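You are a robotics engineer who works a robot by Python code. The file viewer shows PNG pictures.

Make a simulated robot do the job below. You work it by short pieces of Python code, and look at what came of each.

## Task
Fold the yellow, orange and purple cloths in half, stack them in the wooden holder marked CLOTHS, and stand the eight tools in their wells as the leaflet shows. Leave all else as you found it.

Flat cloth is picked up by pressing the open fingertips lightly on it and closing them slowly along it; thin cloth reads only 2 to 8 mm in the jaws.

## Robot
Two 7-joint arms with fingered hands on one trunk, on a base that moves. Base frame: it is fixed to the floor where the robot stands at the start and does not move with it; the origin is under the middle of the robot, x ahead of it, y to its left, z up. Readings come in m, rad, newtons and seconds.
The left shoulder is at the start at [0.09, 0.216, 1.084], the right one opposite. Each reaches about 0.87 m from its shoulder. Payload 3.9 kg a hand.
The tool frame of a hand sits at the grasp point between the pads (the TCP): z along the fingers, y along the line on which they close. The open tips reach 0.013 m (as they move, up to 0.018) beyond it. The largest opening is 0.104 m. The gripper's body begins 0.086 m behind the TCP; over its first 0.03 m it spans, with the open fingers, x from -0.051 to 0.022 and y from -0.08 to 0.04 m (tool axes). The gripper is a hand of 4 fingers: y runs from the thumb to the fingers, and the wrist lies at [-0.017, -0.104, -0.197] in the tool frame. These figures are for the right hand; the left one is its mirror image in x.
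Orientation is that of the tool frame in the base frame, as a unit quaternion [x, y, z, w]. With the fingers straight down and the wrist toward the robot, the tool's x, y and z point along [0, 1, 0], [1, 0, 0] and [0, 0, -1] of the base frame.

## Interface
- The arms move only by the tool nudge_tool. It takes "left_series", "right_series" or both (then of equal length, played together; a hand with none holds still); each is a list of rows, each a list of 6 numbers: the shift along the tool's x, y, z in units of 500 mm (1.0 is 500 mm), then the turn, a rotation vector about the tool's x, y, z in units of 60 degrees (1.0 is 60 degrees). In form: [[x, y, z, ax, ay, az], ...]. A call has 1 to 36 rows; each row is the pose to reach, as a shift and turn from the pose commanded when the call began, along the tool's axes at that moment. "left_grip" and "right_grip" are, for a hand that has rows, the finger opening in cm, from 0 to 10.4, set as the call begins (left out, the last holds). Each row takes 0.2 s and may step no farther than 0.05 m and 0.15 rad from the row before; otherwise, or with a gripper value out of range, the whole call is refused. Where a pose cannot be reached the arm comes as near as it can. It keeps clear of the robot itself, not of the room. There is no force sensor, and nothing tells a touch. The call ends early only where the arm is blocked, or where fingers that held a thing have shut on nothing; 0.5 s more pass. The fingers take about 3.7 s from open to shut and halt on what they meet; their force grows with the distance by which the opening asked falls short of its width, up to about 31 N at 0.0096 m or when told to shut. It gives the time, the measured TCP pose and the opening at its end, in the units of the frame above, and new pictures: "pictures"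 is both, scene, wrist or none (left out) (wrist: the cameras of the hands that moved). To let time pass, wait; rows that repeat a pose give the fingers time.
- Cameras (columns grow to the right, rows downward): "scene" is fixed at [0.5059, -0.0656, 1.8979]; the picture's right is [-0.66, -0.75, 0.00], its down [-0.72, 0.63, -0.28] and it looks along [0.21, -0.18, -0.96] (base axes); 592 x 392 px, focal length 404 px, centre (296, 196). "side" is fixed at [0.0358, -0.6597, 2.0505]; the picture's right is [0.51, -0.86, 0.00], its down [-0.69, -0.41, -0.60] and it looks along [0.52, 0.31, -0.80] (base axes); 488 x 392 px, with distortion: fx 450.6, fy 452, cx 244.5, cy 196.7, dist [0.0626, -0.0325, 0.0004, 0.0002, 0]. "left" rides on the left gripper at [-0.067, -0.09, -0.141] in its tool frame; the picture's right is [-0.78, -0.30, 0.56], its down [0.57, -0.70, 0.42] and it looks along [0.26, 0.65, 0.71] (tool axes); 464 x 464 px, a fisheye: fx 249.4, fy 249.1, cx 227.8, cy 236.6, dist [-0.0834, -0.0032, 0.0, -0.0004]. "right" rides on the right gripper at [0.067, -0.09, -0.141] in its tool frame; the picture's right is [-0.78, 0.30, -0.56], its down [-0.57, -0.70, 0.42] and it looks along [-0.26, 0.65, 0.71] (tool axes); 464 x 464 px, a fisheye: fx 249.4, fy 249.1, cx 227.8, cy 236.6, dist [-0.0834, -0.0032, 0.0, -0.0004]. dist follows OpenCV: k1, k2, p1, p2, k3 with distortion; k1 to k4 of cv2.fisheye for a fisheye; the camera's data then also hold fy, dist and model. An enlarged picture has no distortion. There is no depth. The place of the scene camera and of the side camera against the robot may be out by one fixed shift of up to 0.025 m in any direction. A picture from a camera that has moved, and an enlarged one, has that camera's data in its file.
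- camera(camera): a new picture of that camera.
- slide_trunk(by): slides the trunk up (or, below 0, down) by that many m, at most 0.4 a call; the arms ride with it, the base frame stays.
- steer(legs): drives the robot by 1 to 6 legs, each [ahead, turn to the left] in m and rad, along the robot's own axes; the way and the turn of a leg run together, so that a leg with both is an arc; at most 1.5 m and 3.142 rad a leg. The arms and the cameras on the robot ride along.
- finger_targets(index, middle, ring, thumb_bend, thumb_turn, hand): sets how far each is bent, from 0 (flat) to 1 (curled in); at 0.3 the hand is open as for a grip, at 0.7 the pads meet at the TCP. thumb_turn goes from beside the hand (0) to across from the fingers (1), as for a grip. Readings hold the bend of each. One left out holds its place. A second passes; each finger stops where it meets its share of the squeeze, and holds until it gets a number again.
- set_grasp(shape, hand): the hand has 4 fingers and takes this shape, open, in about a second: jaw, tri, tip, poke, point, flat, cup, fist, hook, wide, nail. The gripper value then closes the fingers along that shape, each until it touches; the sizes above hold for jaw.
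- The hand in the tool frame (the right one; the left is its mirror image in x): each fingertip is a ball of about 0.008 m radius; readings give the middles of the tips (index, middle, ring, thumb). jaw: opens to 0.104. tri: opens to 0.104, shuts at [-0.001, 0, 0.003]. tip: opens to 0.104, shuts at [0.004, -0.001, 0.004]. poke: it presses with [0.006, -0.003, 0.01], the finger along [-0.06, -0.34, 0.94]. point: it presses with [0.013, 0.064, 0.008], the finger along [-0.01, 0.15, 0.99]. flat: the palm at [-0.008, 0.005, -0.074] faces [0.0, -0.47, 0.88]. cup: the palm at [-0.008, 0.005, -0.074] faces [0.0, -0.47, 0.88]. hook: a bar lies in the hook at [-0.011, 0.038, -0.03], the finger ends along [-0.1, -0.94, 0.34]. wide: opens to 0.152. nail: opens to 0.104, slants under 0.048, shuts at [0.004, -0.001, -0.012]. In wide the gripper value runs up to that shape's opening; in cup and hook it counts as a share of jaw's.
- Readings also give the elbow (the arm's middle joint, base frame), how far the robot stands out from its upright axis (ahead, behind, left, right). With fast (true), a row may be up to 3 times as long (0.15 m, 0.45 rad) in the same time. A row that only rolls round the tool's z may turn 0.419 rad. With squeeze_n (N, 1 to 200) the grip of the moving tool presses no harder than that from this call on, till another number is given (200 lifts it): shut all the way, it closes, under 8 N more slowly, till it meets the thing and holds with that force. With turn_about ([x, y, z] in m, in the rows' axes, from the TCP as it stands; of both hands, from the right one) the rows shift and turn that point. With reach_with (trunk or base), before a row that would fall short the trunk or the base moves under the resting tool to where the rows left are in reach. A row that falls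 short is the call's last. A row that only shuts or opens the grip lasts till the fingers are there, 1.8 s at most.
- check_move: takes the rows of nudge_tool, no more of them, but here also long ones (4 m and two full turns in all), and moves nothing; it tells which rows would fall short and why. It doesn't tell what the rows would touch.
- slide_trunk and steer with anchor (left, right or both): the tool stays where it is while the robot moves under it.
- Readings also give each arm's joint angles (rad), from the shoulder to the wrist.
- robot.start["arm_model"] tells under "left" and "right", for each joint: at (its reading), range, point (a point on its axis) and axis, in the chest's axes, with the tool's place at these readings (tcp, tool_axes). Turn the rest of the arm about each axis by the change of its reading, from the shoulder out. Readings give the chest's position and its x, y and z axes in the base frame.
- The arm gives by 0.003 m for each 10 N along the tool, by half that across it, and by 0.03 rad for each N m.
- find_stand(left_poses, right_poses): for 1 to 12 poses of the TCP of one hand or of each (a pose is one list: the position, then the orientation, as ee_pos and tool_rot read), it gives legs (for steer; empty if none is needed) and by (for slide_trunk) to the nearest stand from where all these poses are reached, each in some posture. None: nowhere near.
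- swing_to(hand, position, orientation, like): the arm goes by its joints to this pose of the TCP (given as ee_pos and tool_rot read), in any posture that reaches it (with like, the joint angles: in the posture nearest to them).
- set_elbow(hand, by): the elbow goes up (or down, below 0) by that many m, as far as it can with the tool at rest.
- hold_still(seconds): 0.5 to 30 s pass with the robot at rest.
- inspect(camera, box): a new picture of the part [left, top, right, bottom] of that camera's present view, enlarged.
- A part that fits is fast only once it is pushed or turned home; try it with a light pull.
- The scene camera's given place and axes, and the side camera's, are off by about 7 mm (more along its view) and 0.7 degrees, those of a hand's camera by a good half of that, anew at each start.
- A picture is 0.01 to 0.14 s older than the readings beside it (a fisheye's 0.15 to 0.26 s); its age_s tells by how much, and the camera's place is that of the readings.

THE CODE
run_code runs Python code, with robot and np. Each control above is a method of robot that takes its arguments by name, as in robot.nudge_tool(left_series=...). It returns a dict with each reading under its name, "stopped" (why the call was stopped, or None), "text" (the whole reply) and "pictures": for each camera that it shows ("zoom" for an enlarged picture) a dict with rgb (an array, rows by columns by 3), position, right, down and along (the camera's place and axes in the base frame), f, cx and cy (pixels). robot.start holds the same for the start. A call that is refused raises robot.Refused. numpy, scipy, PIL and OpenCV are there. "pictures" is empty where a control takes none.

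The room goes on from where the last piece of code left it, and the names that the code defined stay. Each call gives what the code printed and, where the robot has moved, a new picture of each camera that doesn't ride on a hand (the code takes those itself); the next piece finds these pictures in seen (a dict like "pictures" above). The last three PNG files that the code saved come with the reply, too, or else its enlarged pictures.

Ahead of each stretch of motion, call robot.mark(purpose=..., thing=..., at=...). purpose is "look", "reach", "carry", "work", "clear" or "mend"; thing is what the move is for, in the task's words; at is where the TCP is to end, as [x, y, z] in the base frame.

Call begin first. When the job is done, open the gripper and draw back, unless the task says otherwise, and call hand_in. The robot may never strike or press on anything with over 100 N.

Request:
begin()

```text
The code runs in /workdir/runs/start0.
t: 0.0
left_ee_pos: [0.5061, -0.0143, 1.0702]
left_tool_rot: [0.708, 0.707, -0.001, 0.003]
left_finger_gap: 0.1037
left_shape: jaw
left_bend: [0.3, 0.3, 0.3, 0.3, 0.98]
left_fingertips: [[-0.011, 0.0579, 0.0034], [0.011, 0.0602, 0.0042], [0.0346, 0.0594, 0.0001], [0.0001, -0.0606, 0.0018]]
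left_joint angles: [1.726, 0.915, -1.082, 2.1, 1.339, -1.679, 1.529]
left_elbow: [0.3361, 0.339, 1.177]
right_ee_pos: [0.3536, -0.4931, 0.9805]
right_tool_rot: [0.706, 0.708, 0.001, 0.004]
right_finger_gap: 0.1037
right_shape: jaw
right_bend: [0.3, 0.3, 0.3, 0.3, 0.98]
right_fingertips: [[0.0124, 0.0588, 0.0029], [-0.011, 0.0607, 0.0041], [-0.0359, 0.0588, -0.001], [0.0003, -0.0601, 0.0011]]
right_joint angles: [-0.386, 0.974, 1.038, 2.332, 1.391, -1.714, 0.154]
right_elbow: [-0.0033, -0.473, 0.9311]
trunk travel left (down, up): [-0.514, 0.426]
robot x, y, heading: [0.0043, -0.0013, 0.0]
stands out: [0.59, 0.24, 0.4, 0.55]
chest position: [0.0003, -0.0, 1.0611]
chest axes: [[1.0, 0.0, -0.0001], [0.0, 1.0, 0.0001], [0.0001, -0.0001, 1.0]]
at 0 s; pictures: scene, side
```

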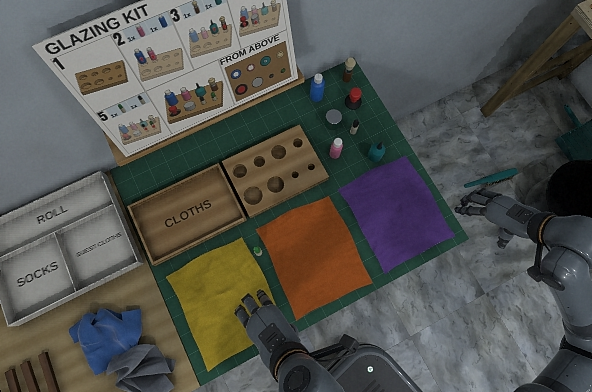

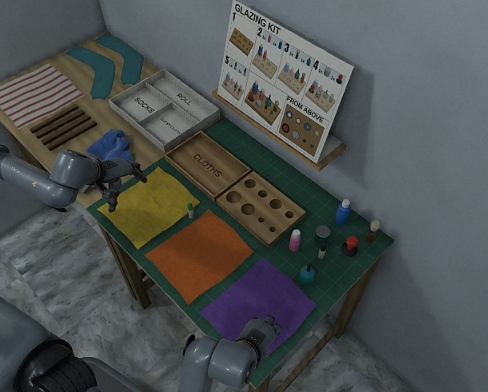

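```python
from PIL import Image
import cv2, json
print(robot.start.keys())
print(json.dumps(robot.start['arm_model'],default=lambda o:np.array(o).tolist()))
def save(p,name,s=1):
    im=Image.fromarray(p['rgb'] if isinstance(p,dict) else p)
    if s!=1: im=im.resize((int(im.width*s),int(im.height*s)),Image.LANCZOS)
    im.save(name)
r=robot.inspect(camera='scene',box=[20,0,320,170])
print({k:v for k,v in r['pictures']['zoom'].items() if k!='rgb'}, r['pictures']['zoom']['rgb'].shape)
save(r['pictures']['zoom'],'a.png',1.5)
r=robot.inspect(camera='scene',box=[210,30,310,110])
save(r['pictures']['zoom'],'b.png',1.5)
r=robot.inspect(camera='scene',box=[290,45,410,175])
save(r['pictures']['zoom'],'c.png',1.5)
```

```text
dict_keys(['stopped', 'text', 't', 'left_ee_pos', 'left_tool_rot', 'left_finger_gap', 'left_shape', 'left_bend', 'left_fingertips', 'left_joint angles', 'left_elbow', 'right_ee_pos', 'right_tool_rot', 'right_finger_gap', 'right_shape', 'right_bend', 'right_fingertips', 'right_joint angles', 'right_elbow', 'trunk travel left (down, up)', 'robot x, y, heading', 'stands out', 'chest position', 'chest axes', 'pictures', 'arm_model'])
{"left": {"at": [1.72683, 0.91473, -1.08245, 2.09876, 1.33832, -1.67918, 1.52908], "range": [[-1.15192, 2.96706], [-0.40143, 2.56563], [-2.56563, 2.56563], [0.03491, 2.51327], [-2.86234, 2.86234], [-2.00713, 2.00713], [-3.00197, 3.00197]], "point": [[0.0699, 0.1537, 0.0001], [0.0901, 0.2162, 0.0227], [0.1601, 0.2607, 0.048], [0.3363, 0.3394, 0.1162], [0.3597, 0.2316, 0.141], [0.4006, 0.0042, 0.2053], [0.4339, 0.0039, 0.1615]], "axis": [[0.0, -0.9554, -0.2954], [-0.1556, -0.2918, 0.9437], [-0.8069, -0.5135, -0.2918], [0.4047, -0.1208, -0.9064], [0.0349, 0.9926, -0.1168], [-0.7959, -0.0431, -0.6039], [-0.6046, 0.006, 0.7965]], "slides":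 [false, false, false, false, false, false, false], "tcp": [0.5057, -0.014, 0.0092], "tool_axes": [[0.0025, 1.0, -0.0056], [1.0, -0.0024, 0.0035], [0.0035, -0.0056, -1.0]]}, "right": {"at": [-0.38554, 0.97354, 1.03882, 2.33089, 1.39173, -1.71391, 0.15272], "range": [[-1.15192, 2.96706], [-0.40143, 2.56563], [-2.56563, 2.56563], [0.03491, 2.51327], [-2.86234, 2.86234], [-2.00713, 2.00713], [-3.00197, 3.00197]], "point": [[0.0699, -0.1534, 0.0001], [0.0621, -0.2225, 0.0015], [0.0366, -0.2927, -0.0425], [-0.0028, -0.4732, -0.1305], [0.0798, -0.4848, -0.0543], [0.2473, -0.509, 0.1156], [0.2808, -0.5092, 0.0719]], "axis": [[0.0, -0.9553, 0.2956], [-0.9266, 0.1112, 0.3592], [-0.2939, -0.81, -0.5075], [-0.6797, -0.1962, 0.7068], [0.6896, 0.1576, 0.7069], [0.125, -0.9873, 0.0982], [0.6077, -0.002, -0.7941]], "slides": [false, false, false, false, false, false, false], "tcp": [0.3532, -0.4929, -0.0802], "tool_axes": [[-0.0042, 1.0, -0.0058], [1.0, 0.0043, 0.0074], [0.0074, -0.0058, -1.0]]}}
{'position': array([ 0.5059, -0.0656,  1.8979]), 'right': array([-0.658, -0.753,  0.   ]), 'down': array([-0.7239,  0.6326, -0.2752]), 'along': array([ 0.2072, -0.1811, -0.9614]), 'f': 797.9, 'cx': 544.6, 'cy': 386.8, 'age_s': 0.051} (392, 592, 3)
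at 0 s; pictures: a.png, b.png, c.png
```

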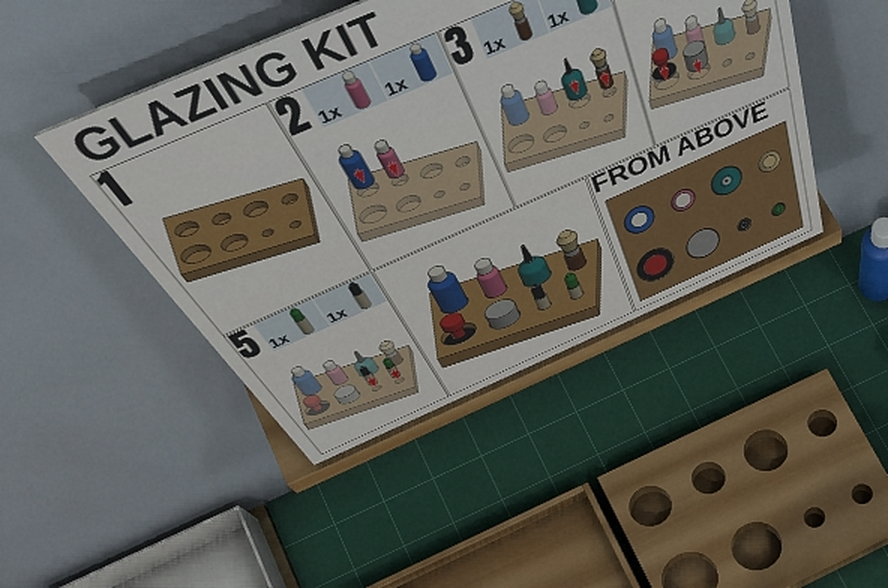

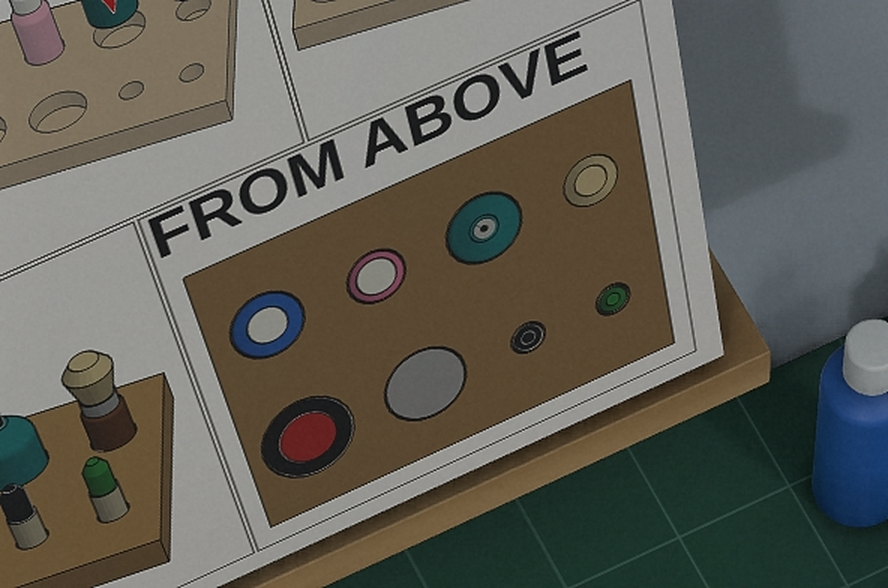

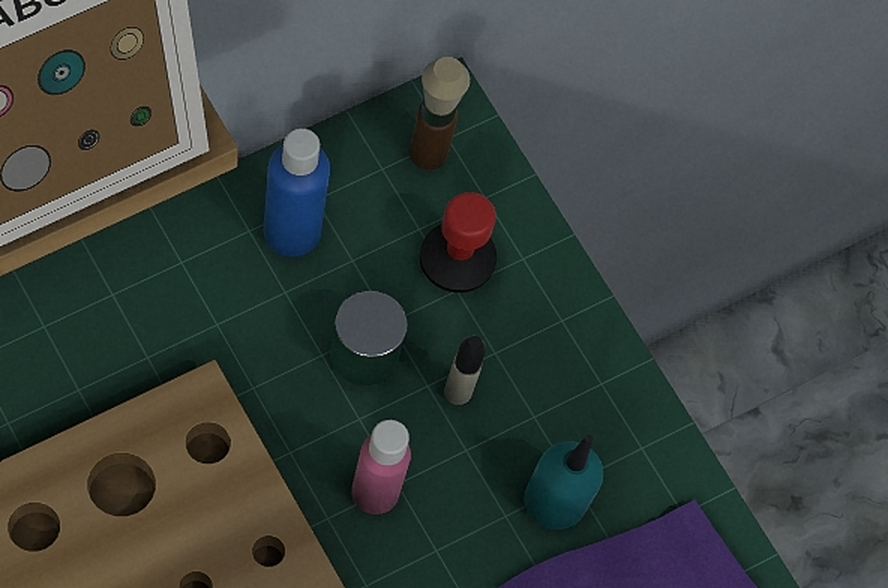

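```python
Z={}
def zoom(cam,box,name=None,s=1.5):
    r=robot.inspect(camera=cam,box=[int(b) for b in box])
    p=r['pictures']['zoom']
    if name: save(p,name,s)
    return p
Z['leaf']=zoom('side',[205,0,365,170],'a.png',2.2)
Z['tools_side']=zoom('side',[275,185,400,295],'b.png',2.2)
Z['leaf2']=zoom('scene',[100,0,300,110],'c.png',2)
```

```text
at 0 s; pictures: a.png, b.png, c.png
```

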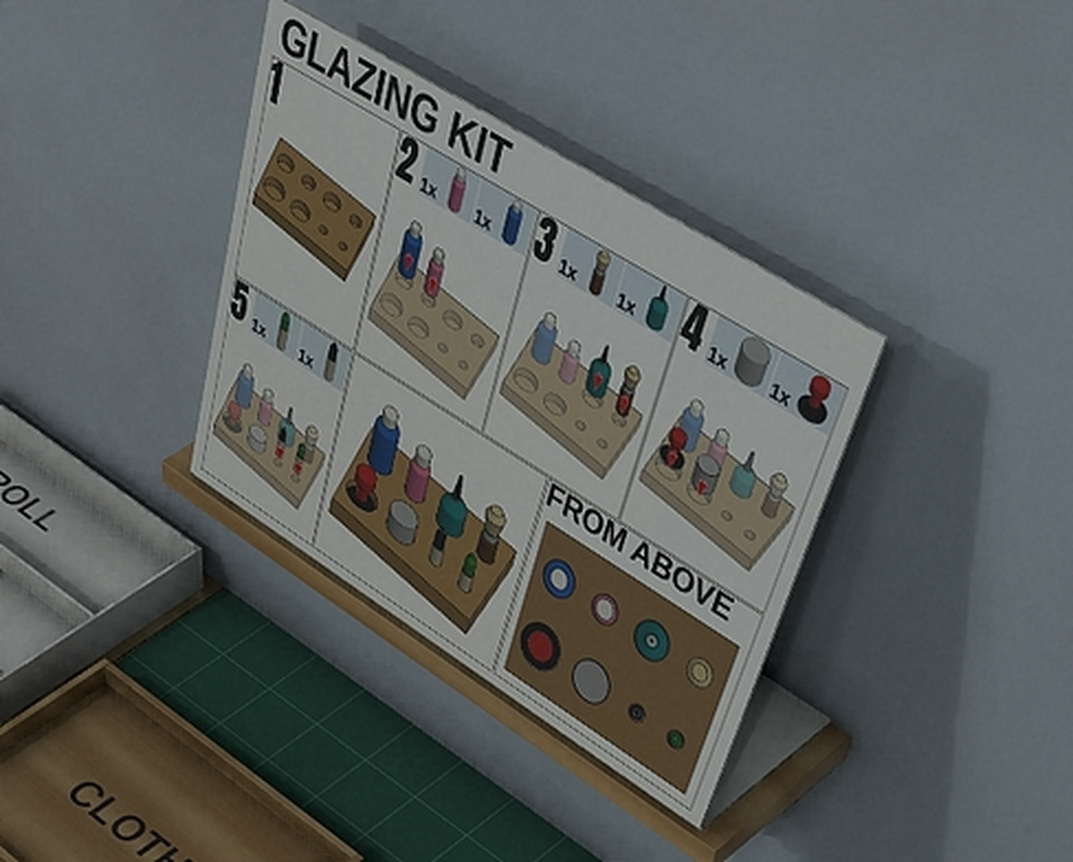

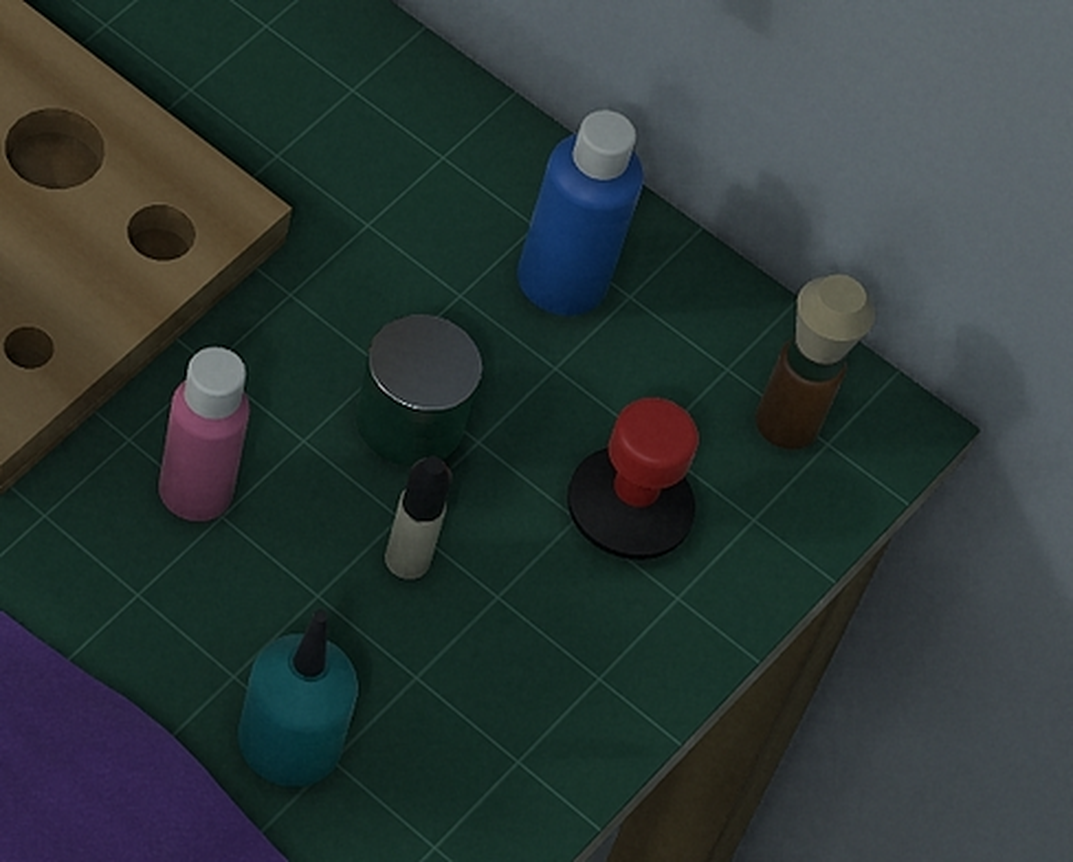

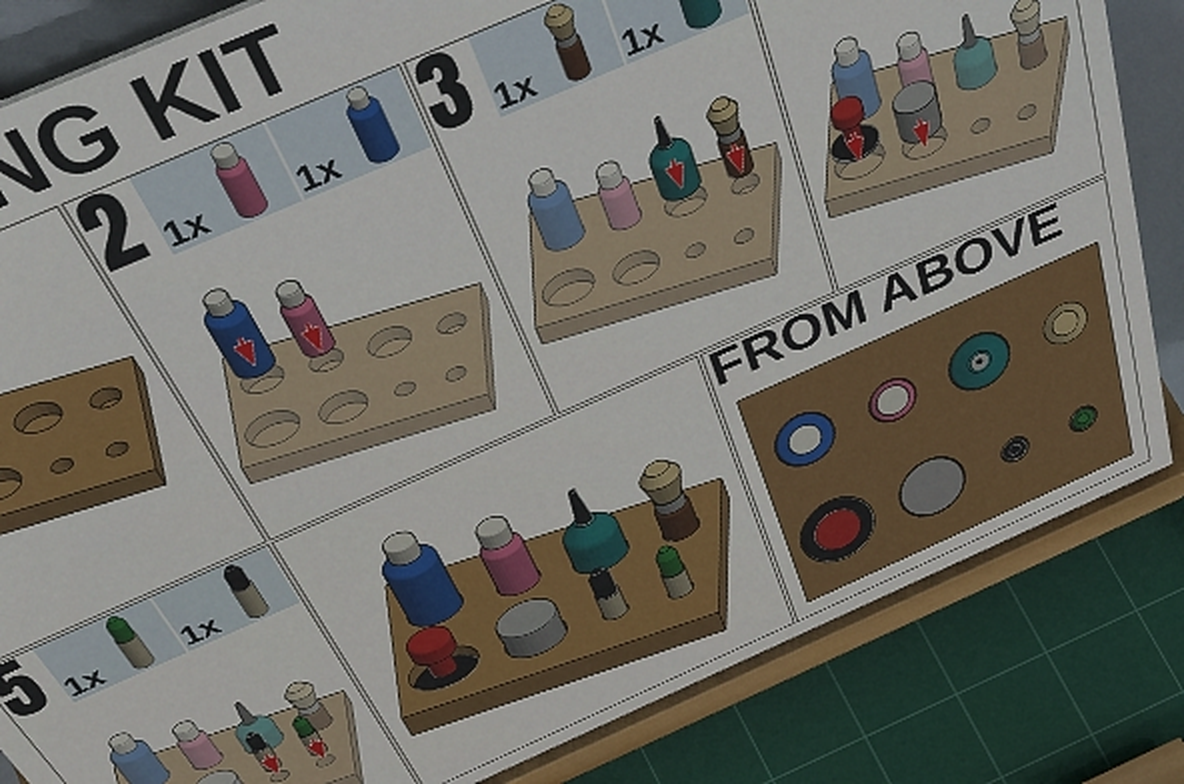

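```python
Z['cl_scene']=zoom('scene',[150,180,390,385],'a.png',2.2)
Z['cl_side']=zoom('side',[85,125,265,305],'b.png',2.6)
Z['blk_scene']=zoom('scene',[115,115,340,275],'c.png',2.2)
for k in ['cl_scene','cl_side','blk_scene']: print(Z[k]['rgb'].shape,Z[k]['f'],Z[k]['cx'],Z[k]['cy'])
for k,p in robot.start['pictures'].items(): print(k,{a:b for a,b in p.items() if a!='rgb'})
```

```text
(392, 592, 3) 773.2 345.7 30.6
(392, 488, 3) 986.4 394.9 156.2
(392, 592, 3) 990.7 463.8 198.4
scene {'position': array([ 0.5059, -0.0656,  1.8979]), 'right': array([-0.658, -0.753,  0.   ]), 'down': array([-0.7239,  0.6326, -0.2752]), 'along': array([ 0.2072, -0.1811, -0.9614]), 'f': 404.4, 'cx': 296.0, 'cy': 196.0, 'age_s': 0.051}
right {'position': array([ 0.2615, -0.4249,  1.1195]), 'right': array([ 0.2958, -0.7709,  0.5641]), 'down': array([-0.6959, -0.5785, -0.4255]), 'along': array([ 0.6543, -0.2666, -0.7076]), 'f': 249.4, 'cx': 227.8, 'cy': 236.6, 'fy': 249.1, 'dist': array([-0.0834, -0.0032,  0.    , -0.0004]), 'model': 'fisheye', 'age_s': 0.209}
left {'position': array([ 0.415 , -0.0803,  1.211 ]), 'right': array([-0.2963, -0.7787, -0.553 ]), 'down': array([-0.6989,  0.5714, -0.4301]), 'along': array([ 0.6509,  0.2591, -0.7136]), 'f': 249.4, 'cx': 227.8, 'cy': 236.6, 'fy': 249.1, 'dist': array([-0.0834, -0.0032,  0.    , -0.0004]), 'model': 'fisheye', 'age_s': 0.173}
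side {'position': array([ 0.0358, -0.6597,  2.0505]), 'right': array([ 0.5078, -0.8614,  0.    ]), 'down': array([-0.6878, -0.4055, -0.6021]), 'along': array([ 0.5187,  0.3058, -0.7984]), 'f': 450.6, 'cx': 244.5, 'cy': 196.7, 'fy': 452.0, 'dist': array([ 0.0626, -0.0325,  0.0004,  0.0002,  0.    ]), 'model': 'radial', 'age_s': 0.046}
at 0 s; pictures: a.png, b.png, c.png
```

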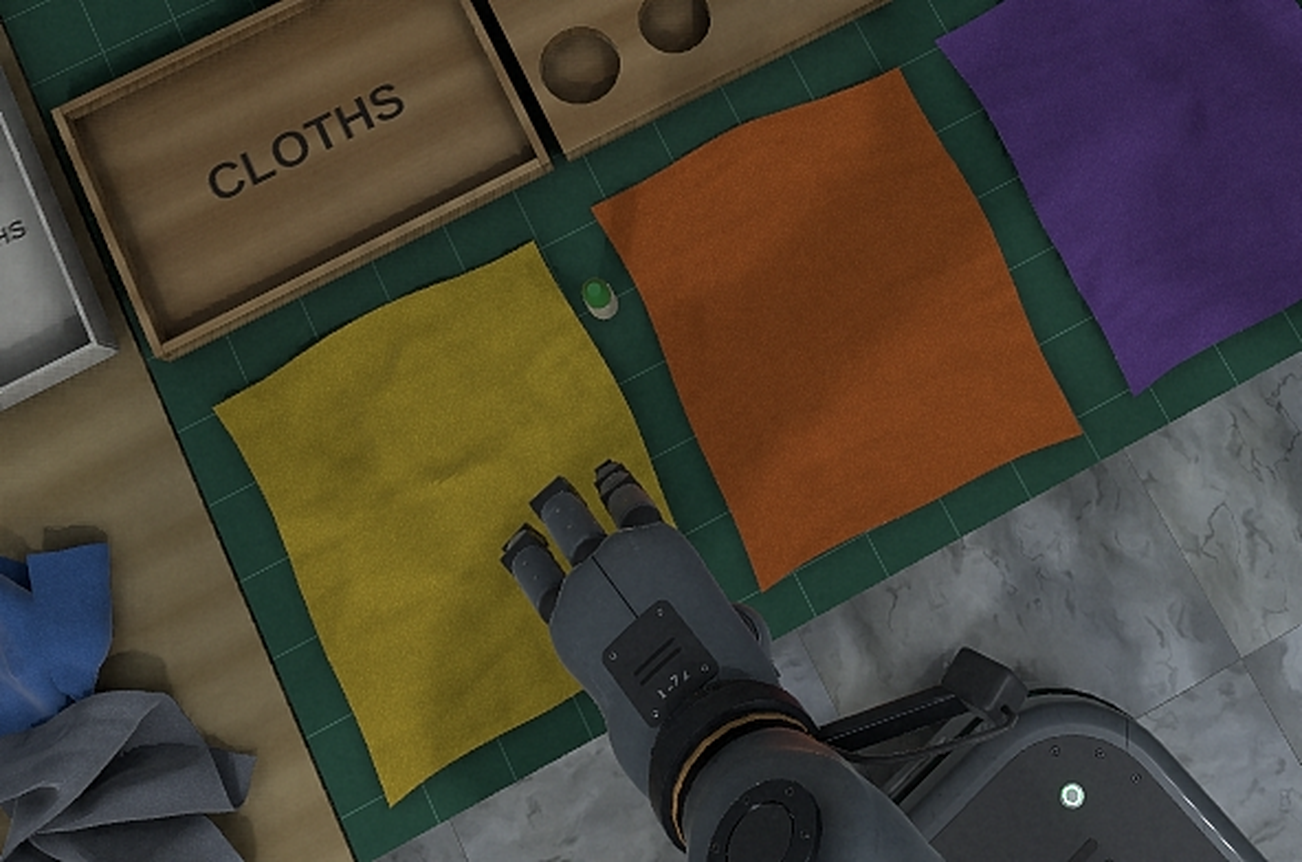

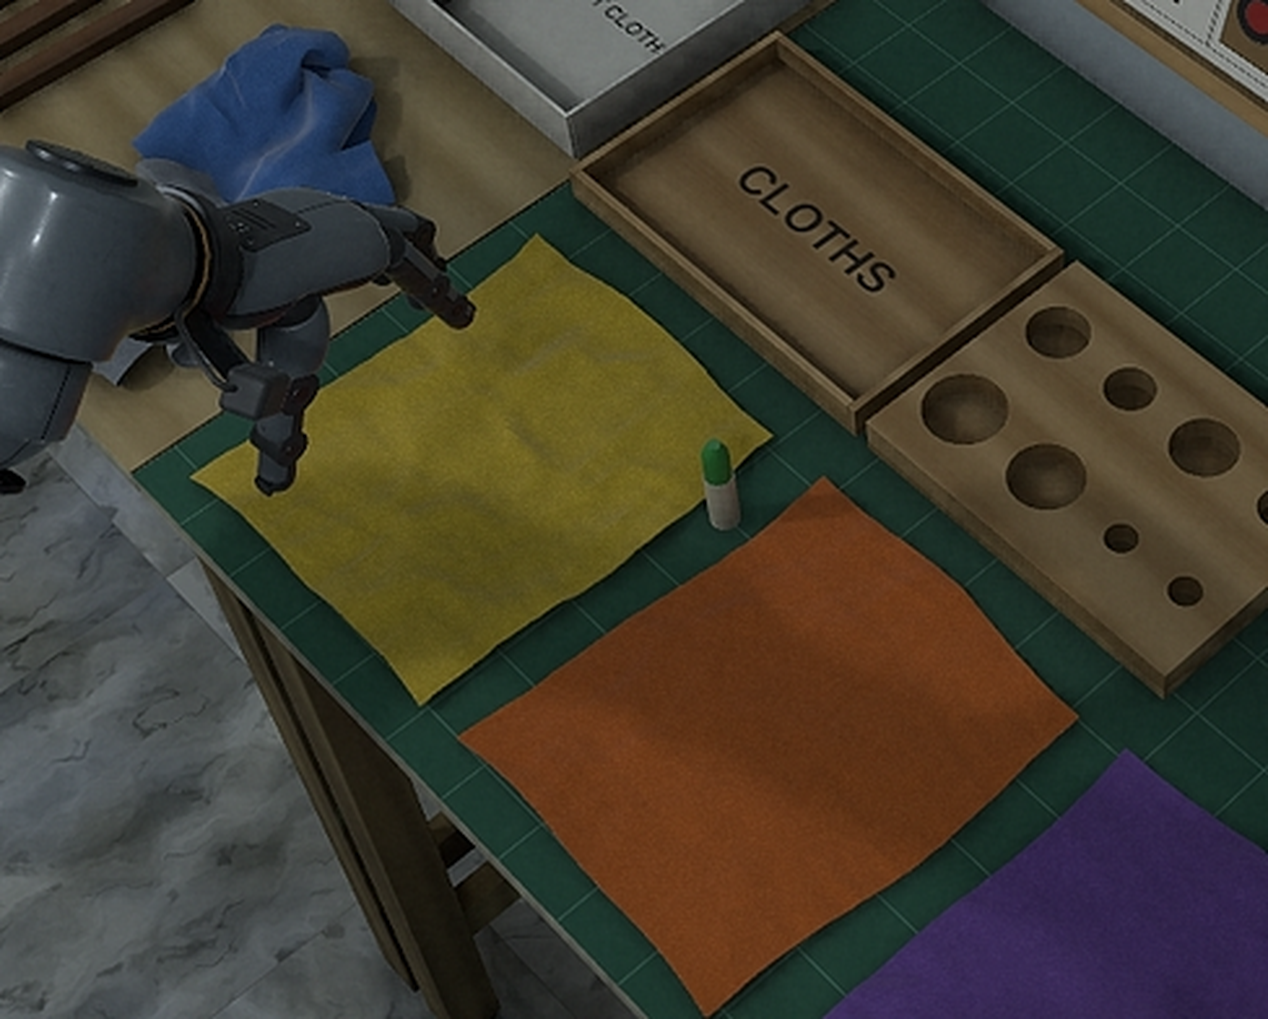

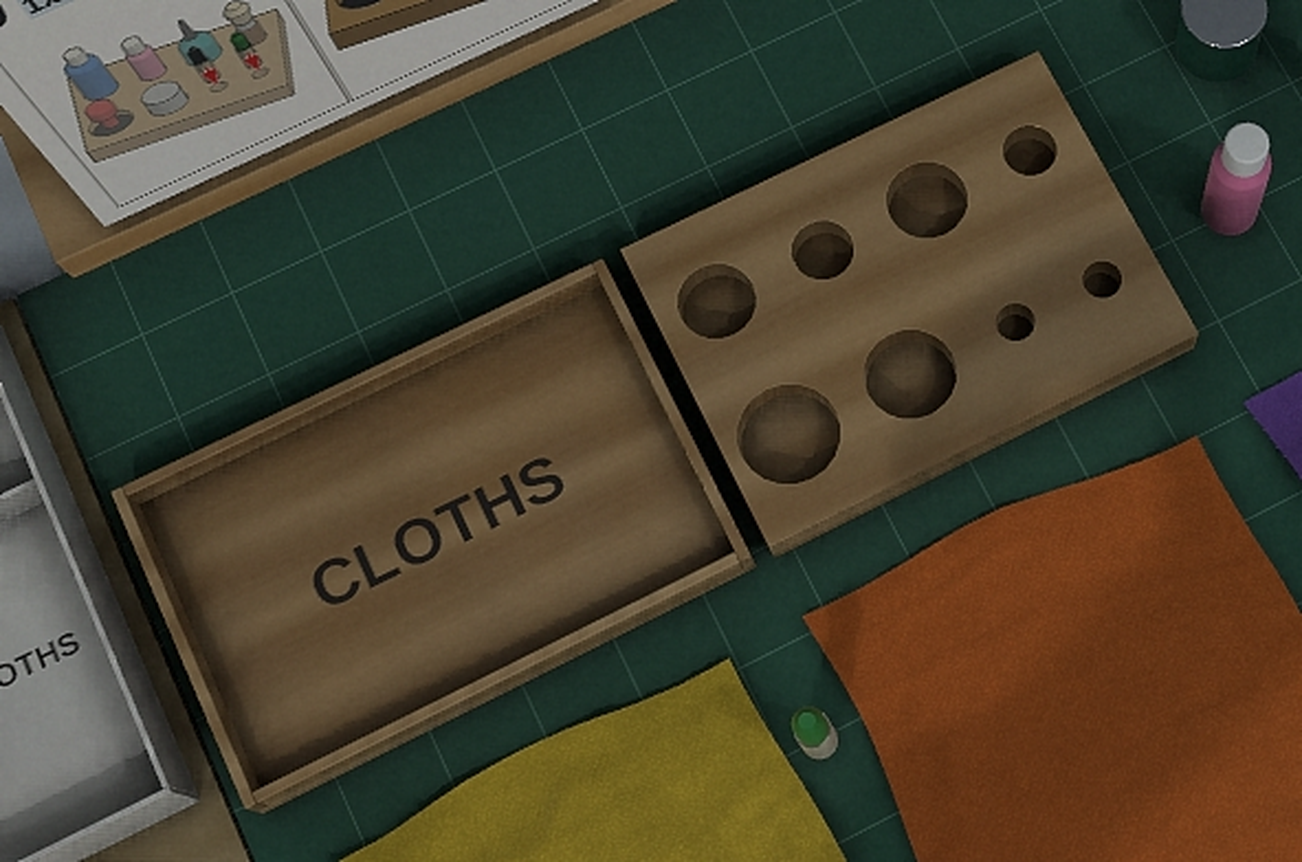

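```python
from scipy.spatial.transform import Rotation as Rot
from scipy.optimize import least_squares
def ray(p,uv,s=1.0):
    u,v=(uv[0]+0.5)/s-0.5,(uv[1]+0.5)/s-0.5
    fx=p['f'];fy=p.get('fy',fx)
    x=(u-p['cx'])/fx;y=(v-p['cy'])/fy
    m=p.get('model')
    if m=='fisheye':
        K=np.array([[fx,0,p['cx']],[0,fy,p['cy']],[0,0,1.]])
        x,y=cv2.fisheye.undistortPoints(np.array([[[u,v]]],float),K,np.array(p['dist'],float))[0,0]
    elif m=='radial':
        K=np.array([[fx,0,p['cx']],[0,fy,p['cy']],[0,0,1.]])
        x,y=cv2.undistortPoints(np.array([[[u,v]]],float),K,np.array(p['dist'],float))[0,0]
    d=x*np.array(p['right'])+y*np.array(p['down'])+np.array(p['along'])
    return np.array(p['position'],float),d/np.linalg.norm(d)
def proj(p,X,s=1.0):
    X=np.atleast_2d(X)-np.array(p['position'])
    c=np.stack([X@p['right'],X@p['down'],X@p['along']],1)
    fx=p['f'];fy=p.get('fy',fx);m=p.get('model')
    K=np.array([[fx,0,p['cx']],[0,fy,p['cy']],[0,0,1.]])
    if m=='fisheye':
        uv=cv2.fisheye.projectPoints(c[:,None,:],np.zeros(3),np.zeros(3),K,np.array(p['dist'],float))[0][:,0]
    elif m=='radial':
        uv=cv2.projectPoints(c,np.zeros(3),np.zeros(3),K,np.array(p['dist'],float))[0][:,0]
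    else:
        uv=np.stack([fx*c[:,0]/c[:,2]+p['cx'],fy*c[:,1]/c[:,2]+p['cy']],1)
    return (uv+0.5)*s-0.5
def tri(*rays):
    A=np.zeros((3,3));b=np.zeros(3)
    for o,d in rays:
        M=np.eye(3)-np.outer(d,d);A+=M;b+=M@o
    X=np.linalg.solve(A,b)
    e=[np.linalg.norm((np.eye(3)-np.outer(d,d))@(X-o)) for o,d in rays]
    return X,e
def onz(r,z):
    o,d=r;return o+d*(z-o[2])/d[2]
np.set_printoptions(precision=4,suppress=True,linewidth=160)
pairs={'y_farL':((214,408),(537,233)),'y_farR':((534,241),(774,436)),'y_nearL':((389,807),(190,477)),
'o_farL':((592,207),(824,476)),'o_farR':((900,68),(1079,716)),'o_nearL':((762,593),(459,738)),'o_nearR':((1083,433),(708,1017)),'p_farL':((936,42),(1127,749)),
'well_red':((580,65),(964,409)),'well_grey':((674,19),(1046,476)),'green_top':((596,290),(714,441))}
for k,(a,b) in pairs.items():
    print(k,*tri(ray(Z['cl_scene'],a,2.2),ray(Z['cl_side'],b,2.6)))
L0=robot.camera(camera='left')['pictures']['left'];R0=robot.camera(camera='right')['pictures']['right']
save(L0,'a.png',2);save(R0,'b.png',2)
```

```text
y_farL [0.7865 0.1319 0.8426] [np.float64(0.004823060676780551), np.float64(0.004823060676780609)]
y_farR [ 0.7382 -0.0791  0.8337] [np.float64(0.00686597980743912), np.float64(0.006865979807439035)]
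y_nearL [0.5368 0.1916 0.8398] [np.float64(0.006425117471104978), np.float64(0.006425117471104944)]
o_farL [ 0.7305 -0.1202  0.8326] [np.float64(0.007719160352760022), np.float64(0.00771916035276007)]
o_farR [ 0.6682 -0.3288  0.8325] [np.float64(0.009222506954685818), np.float64(0.009222506954685811)]
o_nearL [ 0.4829 -0.0469  0.8329] [np.float64(0.007722899064584236), np.float64(0.007722899064584322)]
o_nearR [ 0.4218 -0.2557  0.8318] [np.float64(0.010173153138065312), np.float64(0.010173153138065332)]
p_farL [ 0.6666 -0.36    0.8268] [np.float64(0.00929690254878116), np.float64(0.009296902548780912)]
well_red [ 0.8024 -0.1723  0.8512] [np.float64(0.00780954024511762), np.float64(0.007809540245117782)]
well_grey [ 0.7864 -0.2376  0.8498] [np.float64(0.008145299451981463), np.float64(0.008145299451981872)]
green_top [ 0.6762 -0.0872  0.9065] [np.float64(0.0062745252697085484), np.float64(0.006274525269708717)]
at 0 s; pictures: a.png, b.png
```

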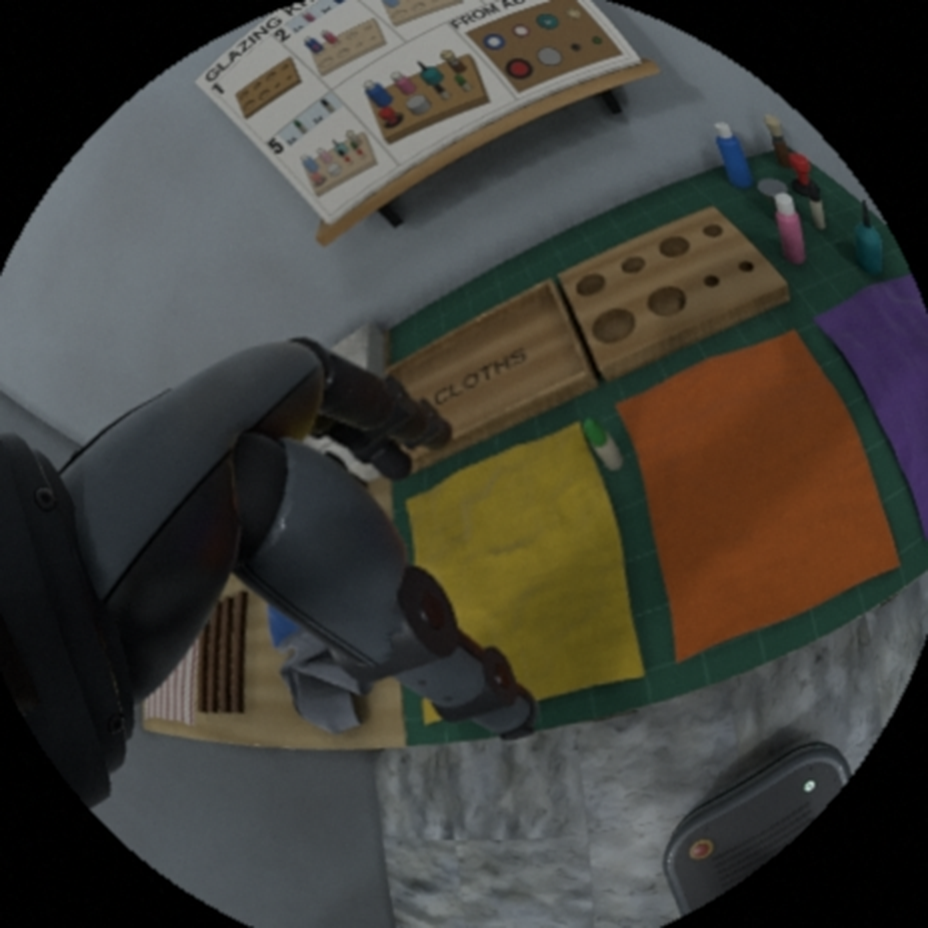

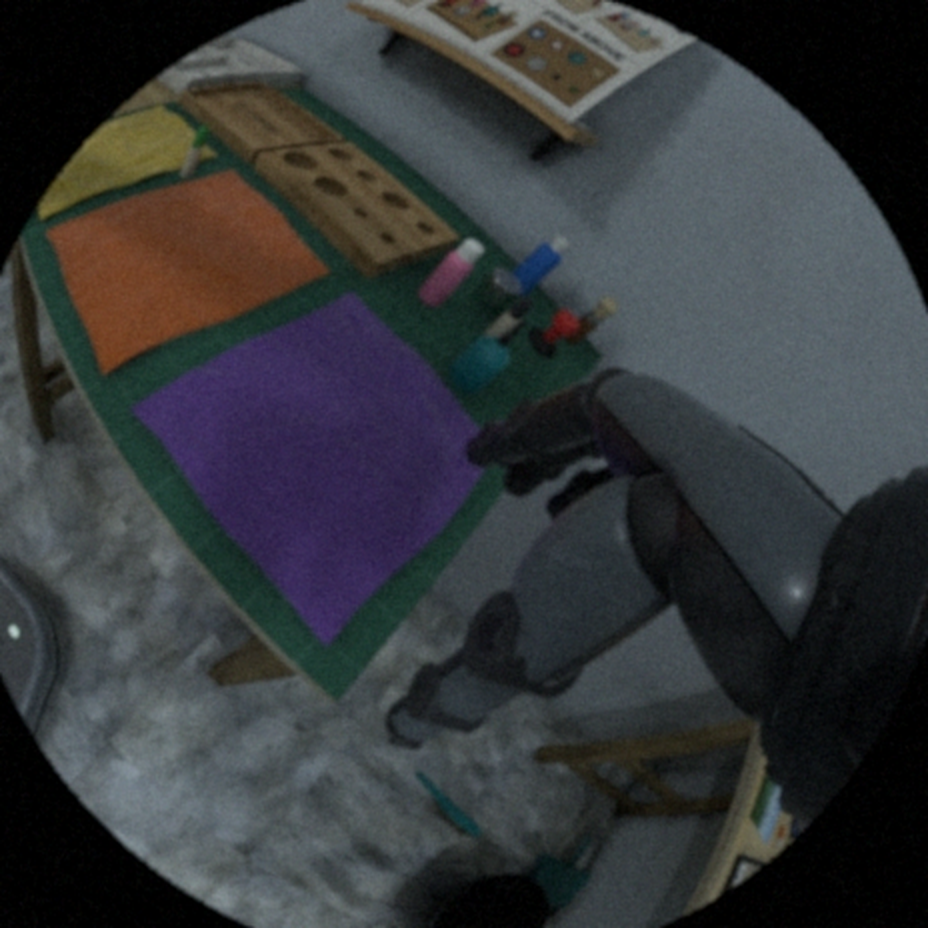

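```python
import time
from PIL import ImageDraw
C0=dict(robot.start['pictures']); C0['left']=L0; C0['right']=R0
feat={'y_farL':[0.7865,0.1319,0.835],'y_farR':[0.7382,-0.0791,0.8337],'y_nearL':[0.5368,0.1916,0.835],'y_nearR':[0.492,-0.02,0.833],
'o_farL':[0.7305,-0.1202,0.8326],'o_farR':[0.6682,-0.3288,0.8325],'o_nearL':[0.4829,-0.0469,0.8329],'o_nearR':[0.4218,-0.2557,0.8318],'p_farL':[0.6666,-0.36,0.8268]}
S0=C0['scene']
for k,uv in {'p_nearL':(385,272),'p_nearR':(455,236),'p_farR':(408,155),'t_nearR':(467,238),'t_farR':(352,56)}.items():
    feat[k]=onz(ray(S0,uv),0.83)
feat['blk_farR']=onz(ray(Z['blk_scene'],(1040,52),2.2),0.85)
feat['blk_farL']=onz(ray(Z['blk_scene'],(621,249),2.2),0.85)
feat['w_green']=onz(ray(Z['blk_scene'],(1102,279),2.2),0.85)
feat['w_red']=onz(ray(Z['blk_scene'],(789,433),2.2),0.85)
crops={}
def crop_at(cam,X,half=20,base=None):
    p=(base or C0)[cam];uv=proj(p,X)[0];H,W=p['rgb'].shape[:2]
    if not(0<uv[0]<W and 0<uv[1]<H): return None
    hw=half*W/H
    cx=np.clip(uv[0],hw,W-hw);cy=np.clip(uv[1],half,H-half)
    return zoom(cam,[cx-hw,cy-half,cx+hw,cy+half])
t0=time.time()
p=crop_at('left',feat['o_farL'],30);print(p['rgb'].shape,{a:b for a,b in p.items() if a!='rgb'},time.time()-t0);save(p,'a.png')
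p=crop_at('scene',feat['o_farL'],33);print(p['rgb'].shape,{a:b for a,b in p.items() if a!='rgb'},time.time()-t0);save(p,'b.png')
p=crop_at('right',feat['p_nearR'],40);print(p['rgb'].shape,{a:b for a,b in p.items() if a!='rgb'},time.time()-t0);save(p,'c.png')
```

```text
(464, 464, 3) {'position': array([ 0.415 , -0.0803,  1.211 ]), 'right': array([-0.2963, -0.7787, -0.553 ]), 'down': array([-0.6989,  0.5714, -0.4301]), 'along': array([ 0.6509,  0.2591, -0.7136]), 'f': 1597.0, 'cx': -287.4, 'cy': 528.2, 'age_s': 0.173} 0.511925458908081
(392, 592, 3) {'position': array([ 0.5059, -0.0656,  1.8979]), 'right': array([-0.658, -0.753,  0.   ]), 'down': array([-0.7239,  0.6326, -0.2752]), 'along': array([ 0.2072, -0.1811, -0.9614]), 'f': 2401.6, 'cx': 536.5, 'cy': -11.9, 'age_s': 0.051} 1.0176444053649902
(464, 464, 3) {'position': array([ 0.2615, -0.4249,  1.1195]), 'right': array([ 0.2958, -0.7709,  0.5641]), 'down': array([-0.6959, -0.5785, -0.4255]), 'along': array([ 0.6543, -0.2666, -0.7076]), 'f': 1153.1, 'cx': 494.4, 'cy': -165.7, 'age_s': 0.209} 1.6445565223693848
at 0 s; pictures: a.png, b.png, c.png
```

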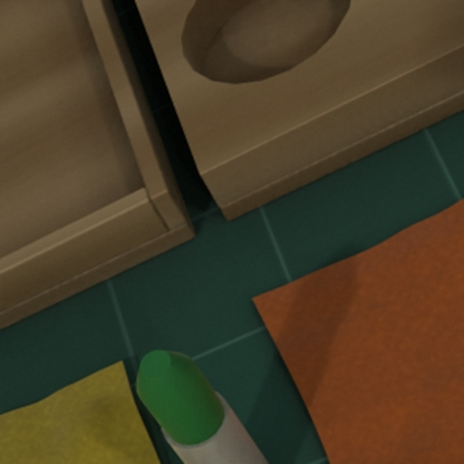

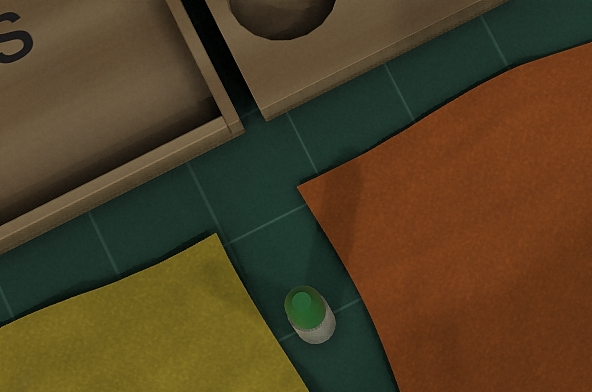

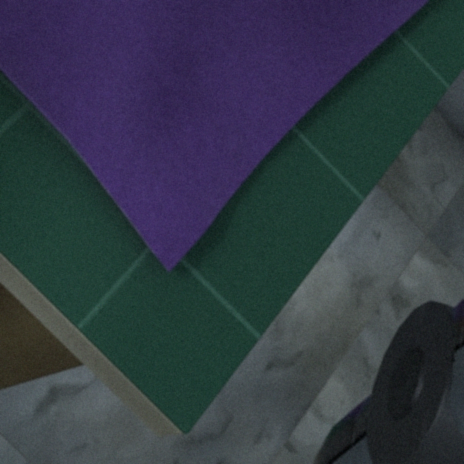

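```python
def cmask(rgb,c):
    im=cv2.GaussianBlur(rgb,(0,0),1.0)
    h=cv2.cvtColor(im,cv2.COLOR_RGB2HSV).astype(int);H,S,V=h[...,0],h[...,1],h[...,2]
    if c=='y': m=(H>=20)&(H<=36)&(S>130)&(V>45)
    if c=='o': m=(H>=3)&(H<=15)&(S>160)&(V>45)
    if c=='p': m=(H>=118)&(H<=148)&(S>70)&(V>35)
    m=cv2.morphologyEx(m.astype(np.uint8),cv2.MORPH_OPEN,np.ones((2,2),np.uint8))
    return m
cen={c:np.mean([feat[c+'_'+k] for k in['farL','farR','nearL','nearR']],0) for c in 'yop'}
obs={}
tiles=[]
for k in [f for f in feat if f[0] in 'yop']:
    row=[]
    for cam in ['scene','side','left','right']:
        p=crop_at(cam,feat[k],33 if cam in('scene','side') else 39)
        tile=np.zeros((120,120,3),np.uint8)
        if p is not None:
            crops[k,cam]=p
            m=cmask(p['rgb'],k[0])
            n,lab,st,_=cv2.connectedComponentsWithStats(m)
            if n>1:
                i=1+np.argmax(st[1:,4]);ys,xs=np.nonzero(lab==i)
                P=np.array([onz(ray(p,(x,y)),0.832) for x,y in zip(xs[::1][:0],ys[:0])])
                # world xy of mask pixels
                d=((xs-p['cx'])/p['f'])[:,None]*p['right']+((ys-p['cy'])/p['f'])[:,None]*p['down']+p['along']
                W=p['position']+d*((0.832-p['position'][2])/d[:,2])[:,None]
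                dirn=feat[k]-cen[k[0]];dirn[2]=0
                j=np.argmax(W@dirn);uv=(xs[j],ys[j])
                obs[k,cam]=(p,uv)
                big=np.pad(p['rgb'],((30,30),(30,30),(0,0)))
                tile=cv2.resize(np.clip(big[uv[1]:uv[1]+60,uv[0]:uv[0]+60]*1.5,0,255).astype(np.uint8),(120,120))
                cv2.circle(tile,(61,61),2,(255,0,0),-1)
        cv2.putText(tile,k+' '+cam[:2],(2,12),0,0.4,(255,255,255))
        row.append(tile)
    tiles.append(np.vstack(row))
save(np.hstack(tiles),'a.png')
```

```text
at 0 s; pictures: a.png
```

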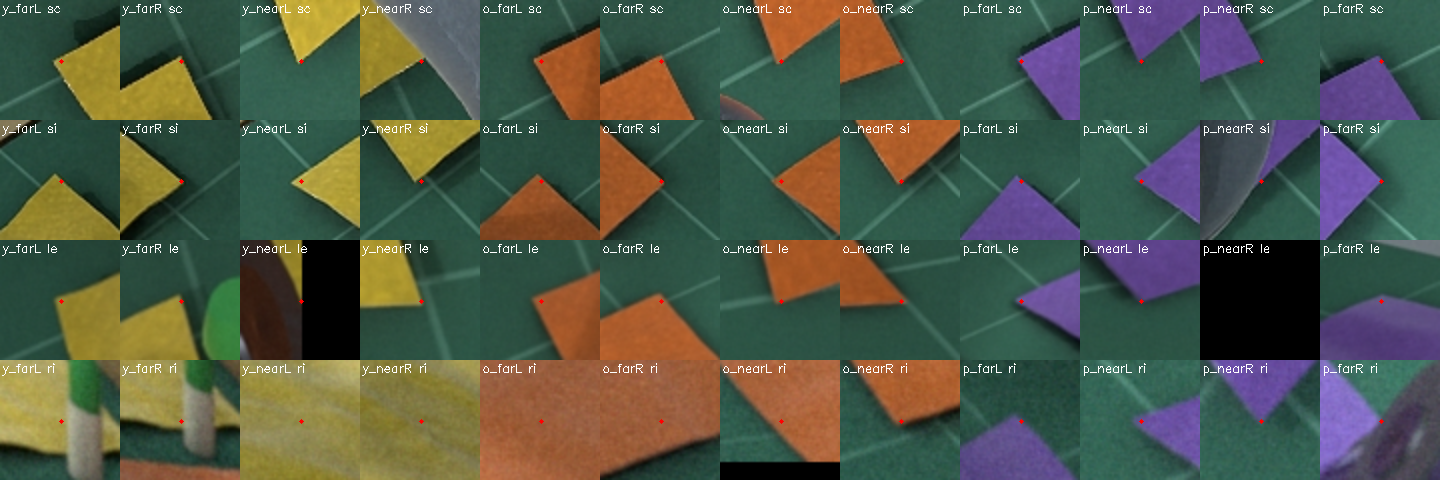

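```python
def tiles_for(cam,pts,base=None,mag=5):
    """zoom tiles covering the projections of pts"""
    p=base;H,W=p['rgb'].shape[:2]
    uv=proj(p,pts)
    c=(pts-p['position'])@p['along']
    ok=(uv[:,0]>0)&(uv[:,0]<W)&(uv[:,1]>0)&(uv[:,1]<H)&(c>0.02)
    if p.get('model')=='fisheye': ok&=np.hypot(uv[:,0]-p['cx'],uv[:,1]-p['cy'])<235
    uv=uv[ok];tw,th=W/mag,H/mag
    sw,sh=(tw*0.85,th*0.85)
    cells={(int(u//sw),int(v//sh)) for u,v in uv}
    out=[]
    for i,j in sorted(cells):
        l=np.clip(i*sw-(tw-sw)/2,0,W-tw);t=np.clip(j*sh-(th-sh)/2,0,H-th)
        out.append(zoom(cam,[l,t,l+tw,t+th]))
    return out
def corr(p,dx):
    q=dict(p);R=Rot.from_rotvec(dx[3:6]).as_matrix()
    q['position']=np.array(p['position'])+dx[:3]
    for k in('right','down','along'): q[k]=R@np.array(p[k])
    return q
def sample(tiles,X,dx=None,base=None):
    sh=X.shape[:2];Xf=X.reshape(-1,3)
    out=np.zeros(sh+(3,),np.uint8);best=np.full(sh,0.0)
    for p in tiles:
        if dx is not None: p=corr(p,dx)
        D=Xf-p['position'];z=D@p['along']
        z=np.where(z>1e-3,z,1e-9)
        u=(p['f']*(D@p['right'])/z+p['cx']).reshape(sh);v=(p['f']*(D@p['down'])/z+p['cy']).reshape(sh)
        H,W=p['rgb'].shape[:2]
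        m=np.minimum(np.minimum(u,W-1-u),np.minimum(v,H-1-v))
        sel=m>best
        if not sel.any(): continue
        im=cv2.remap(p['rgb'],np.clip(u,-5,W+5).astype(np.float32),np.clip(v,-5,H+5).astype(np.float32),cv2.INTER_LINEAR)
        out[sel]=im[sel];best[sel]=m[sel]
    return out
gx,gy=np.meshgrid(np.arange(0.28,1.12,0.01),np.arange(-0.72,0.3,0.01))
G=np.stack([gx.ravel(),gy.ravel(),np.full(gx.size,0.83)],1)
T0={}
for cam in ['scene','side','left','right']:
    t0=time.time();T0[cam]=tiles_for(cam,G,C0[cam],5);print(cam,len(T0[cam]),time.time()-t0)
def grid(x0,x1,y0,y1,z,res=0.001):
    xs=np.arange(x1,x0,-res);ys=np.arange(y1,y0,-res)
    Y,X=np.meshgrid(ys,xs);return np.stack([X,Y,np.full_like(X,z)],2)
Gd=grid(0.28,1.12,-0.72,0.3,0.83)
def bright(im,g=1.6): return np.clip(im.astype(float)*g,0,255).astype(np.uint8)
save(bright(sample(T0['scene'],Gd)),'a.png');save(bright(sample(T0['left'],Gd)),'b.png');save(bright(sample(T0['right'],Gd)),'c.png')
```

```text
scene 27 8.203320980072021
side 24 7.27644157409668
left 25 10.977537393569946
right 21 9.679541110992432
at 0 s; pictures: a.png, b.png, c.png
```

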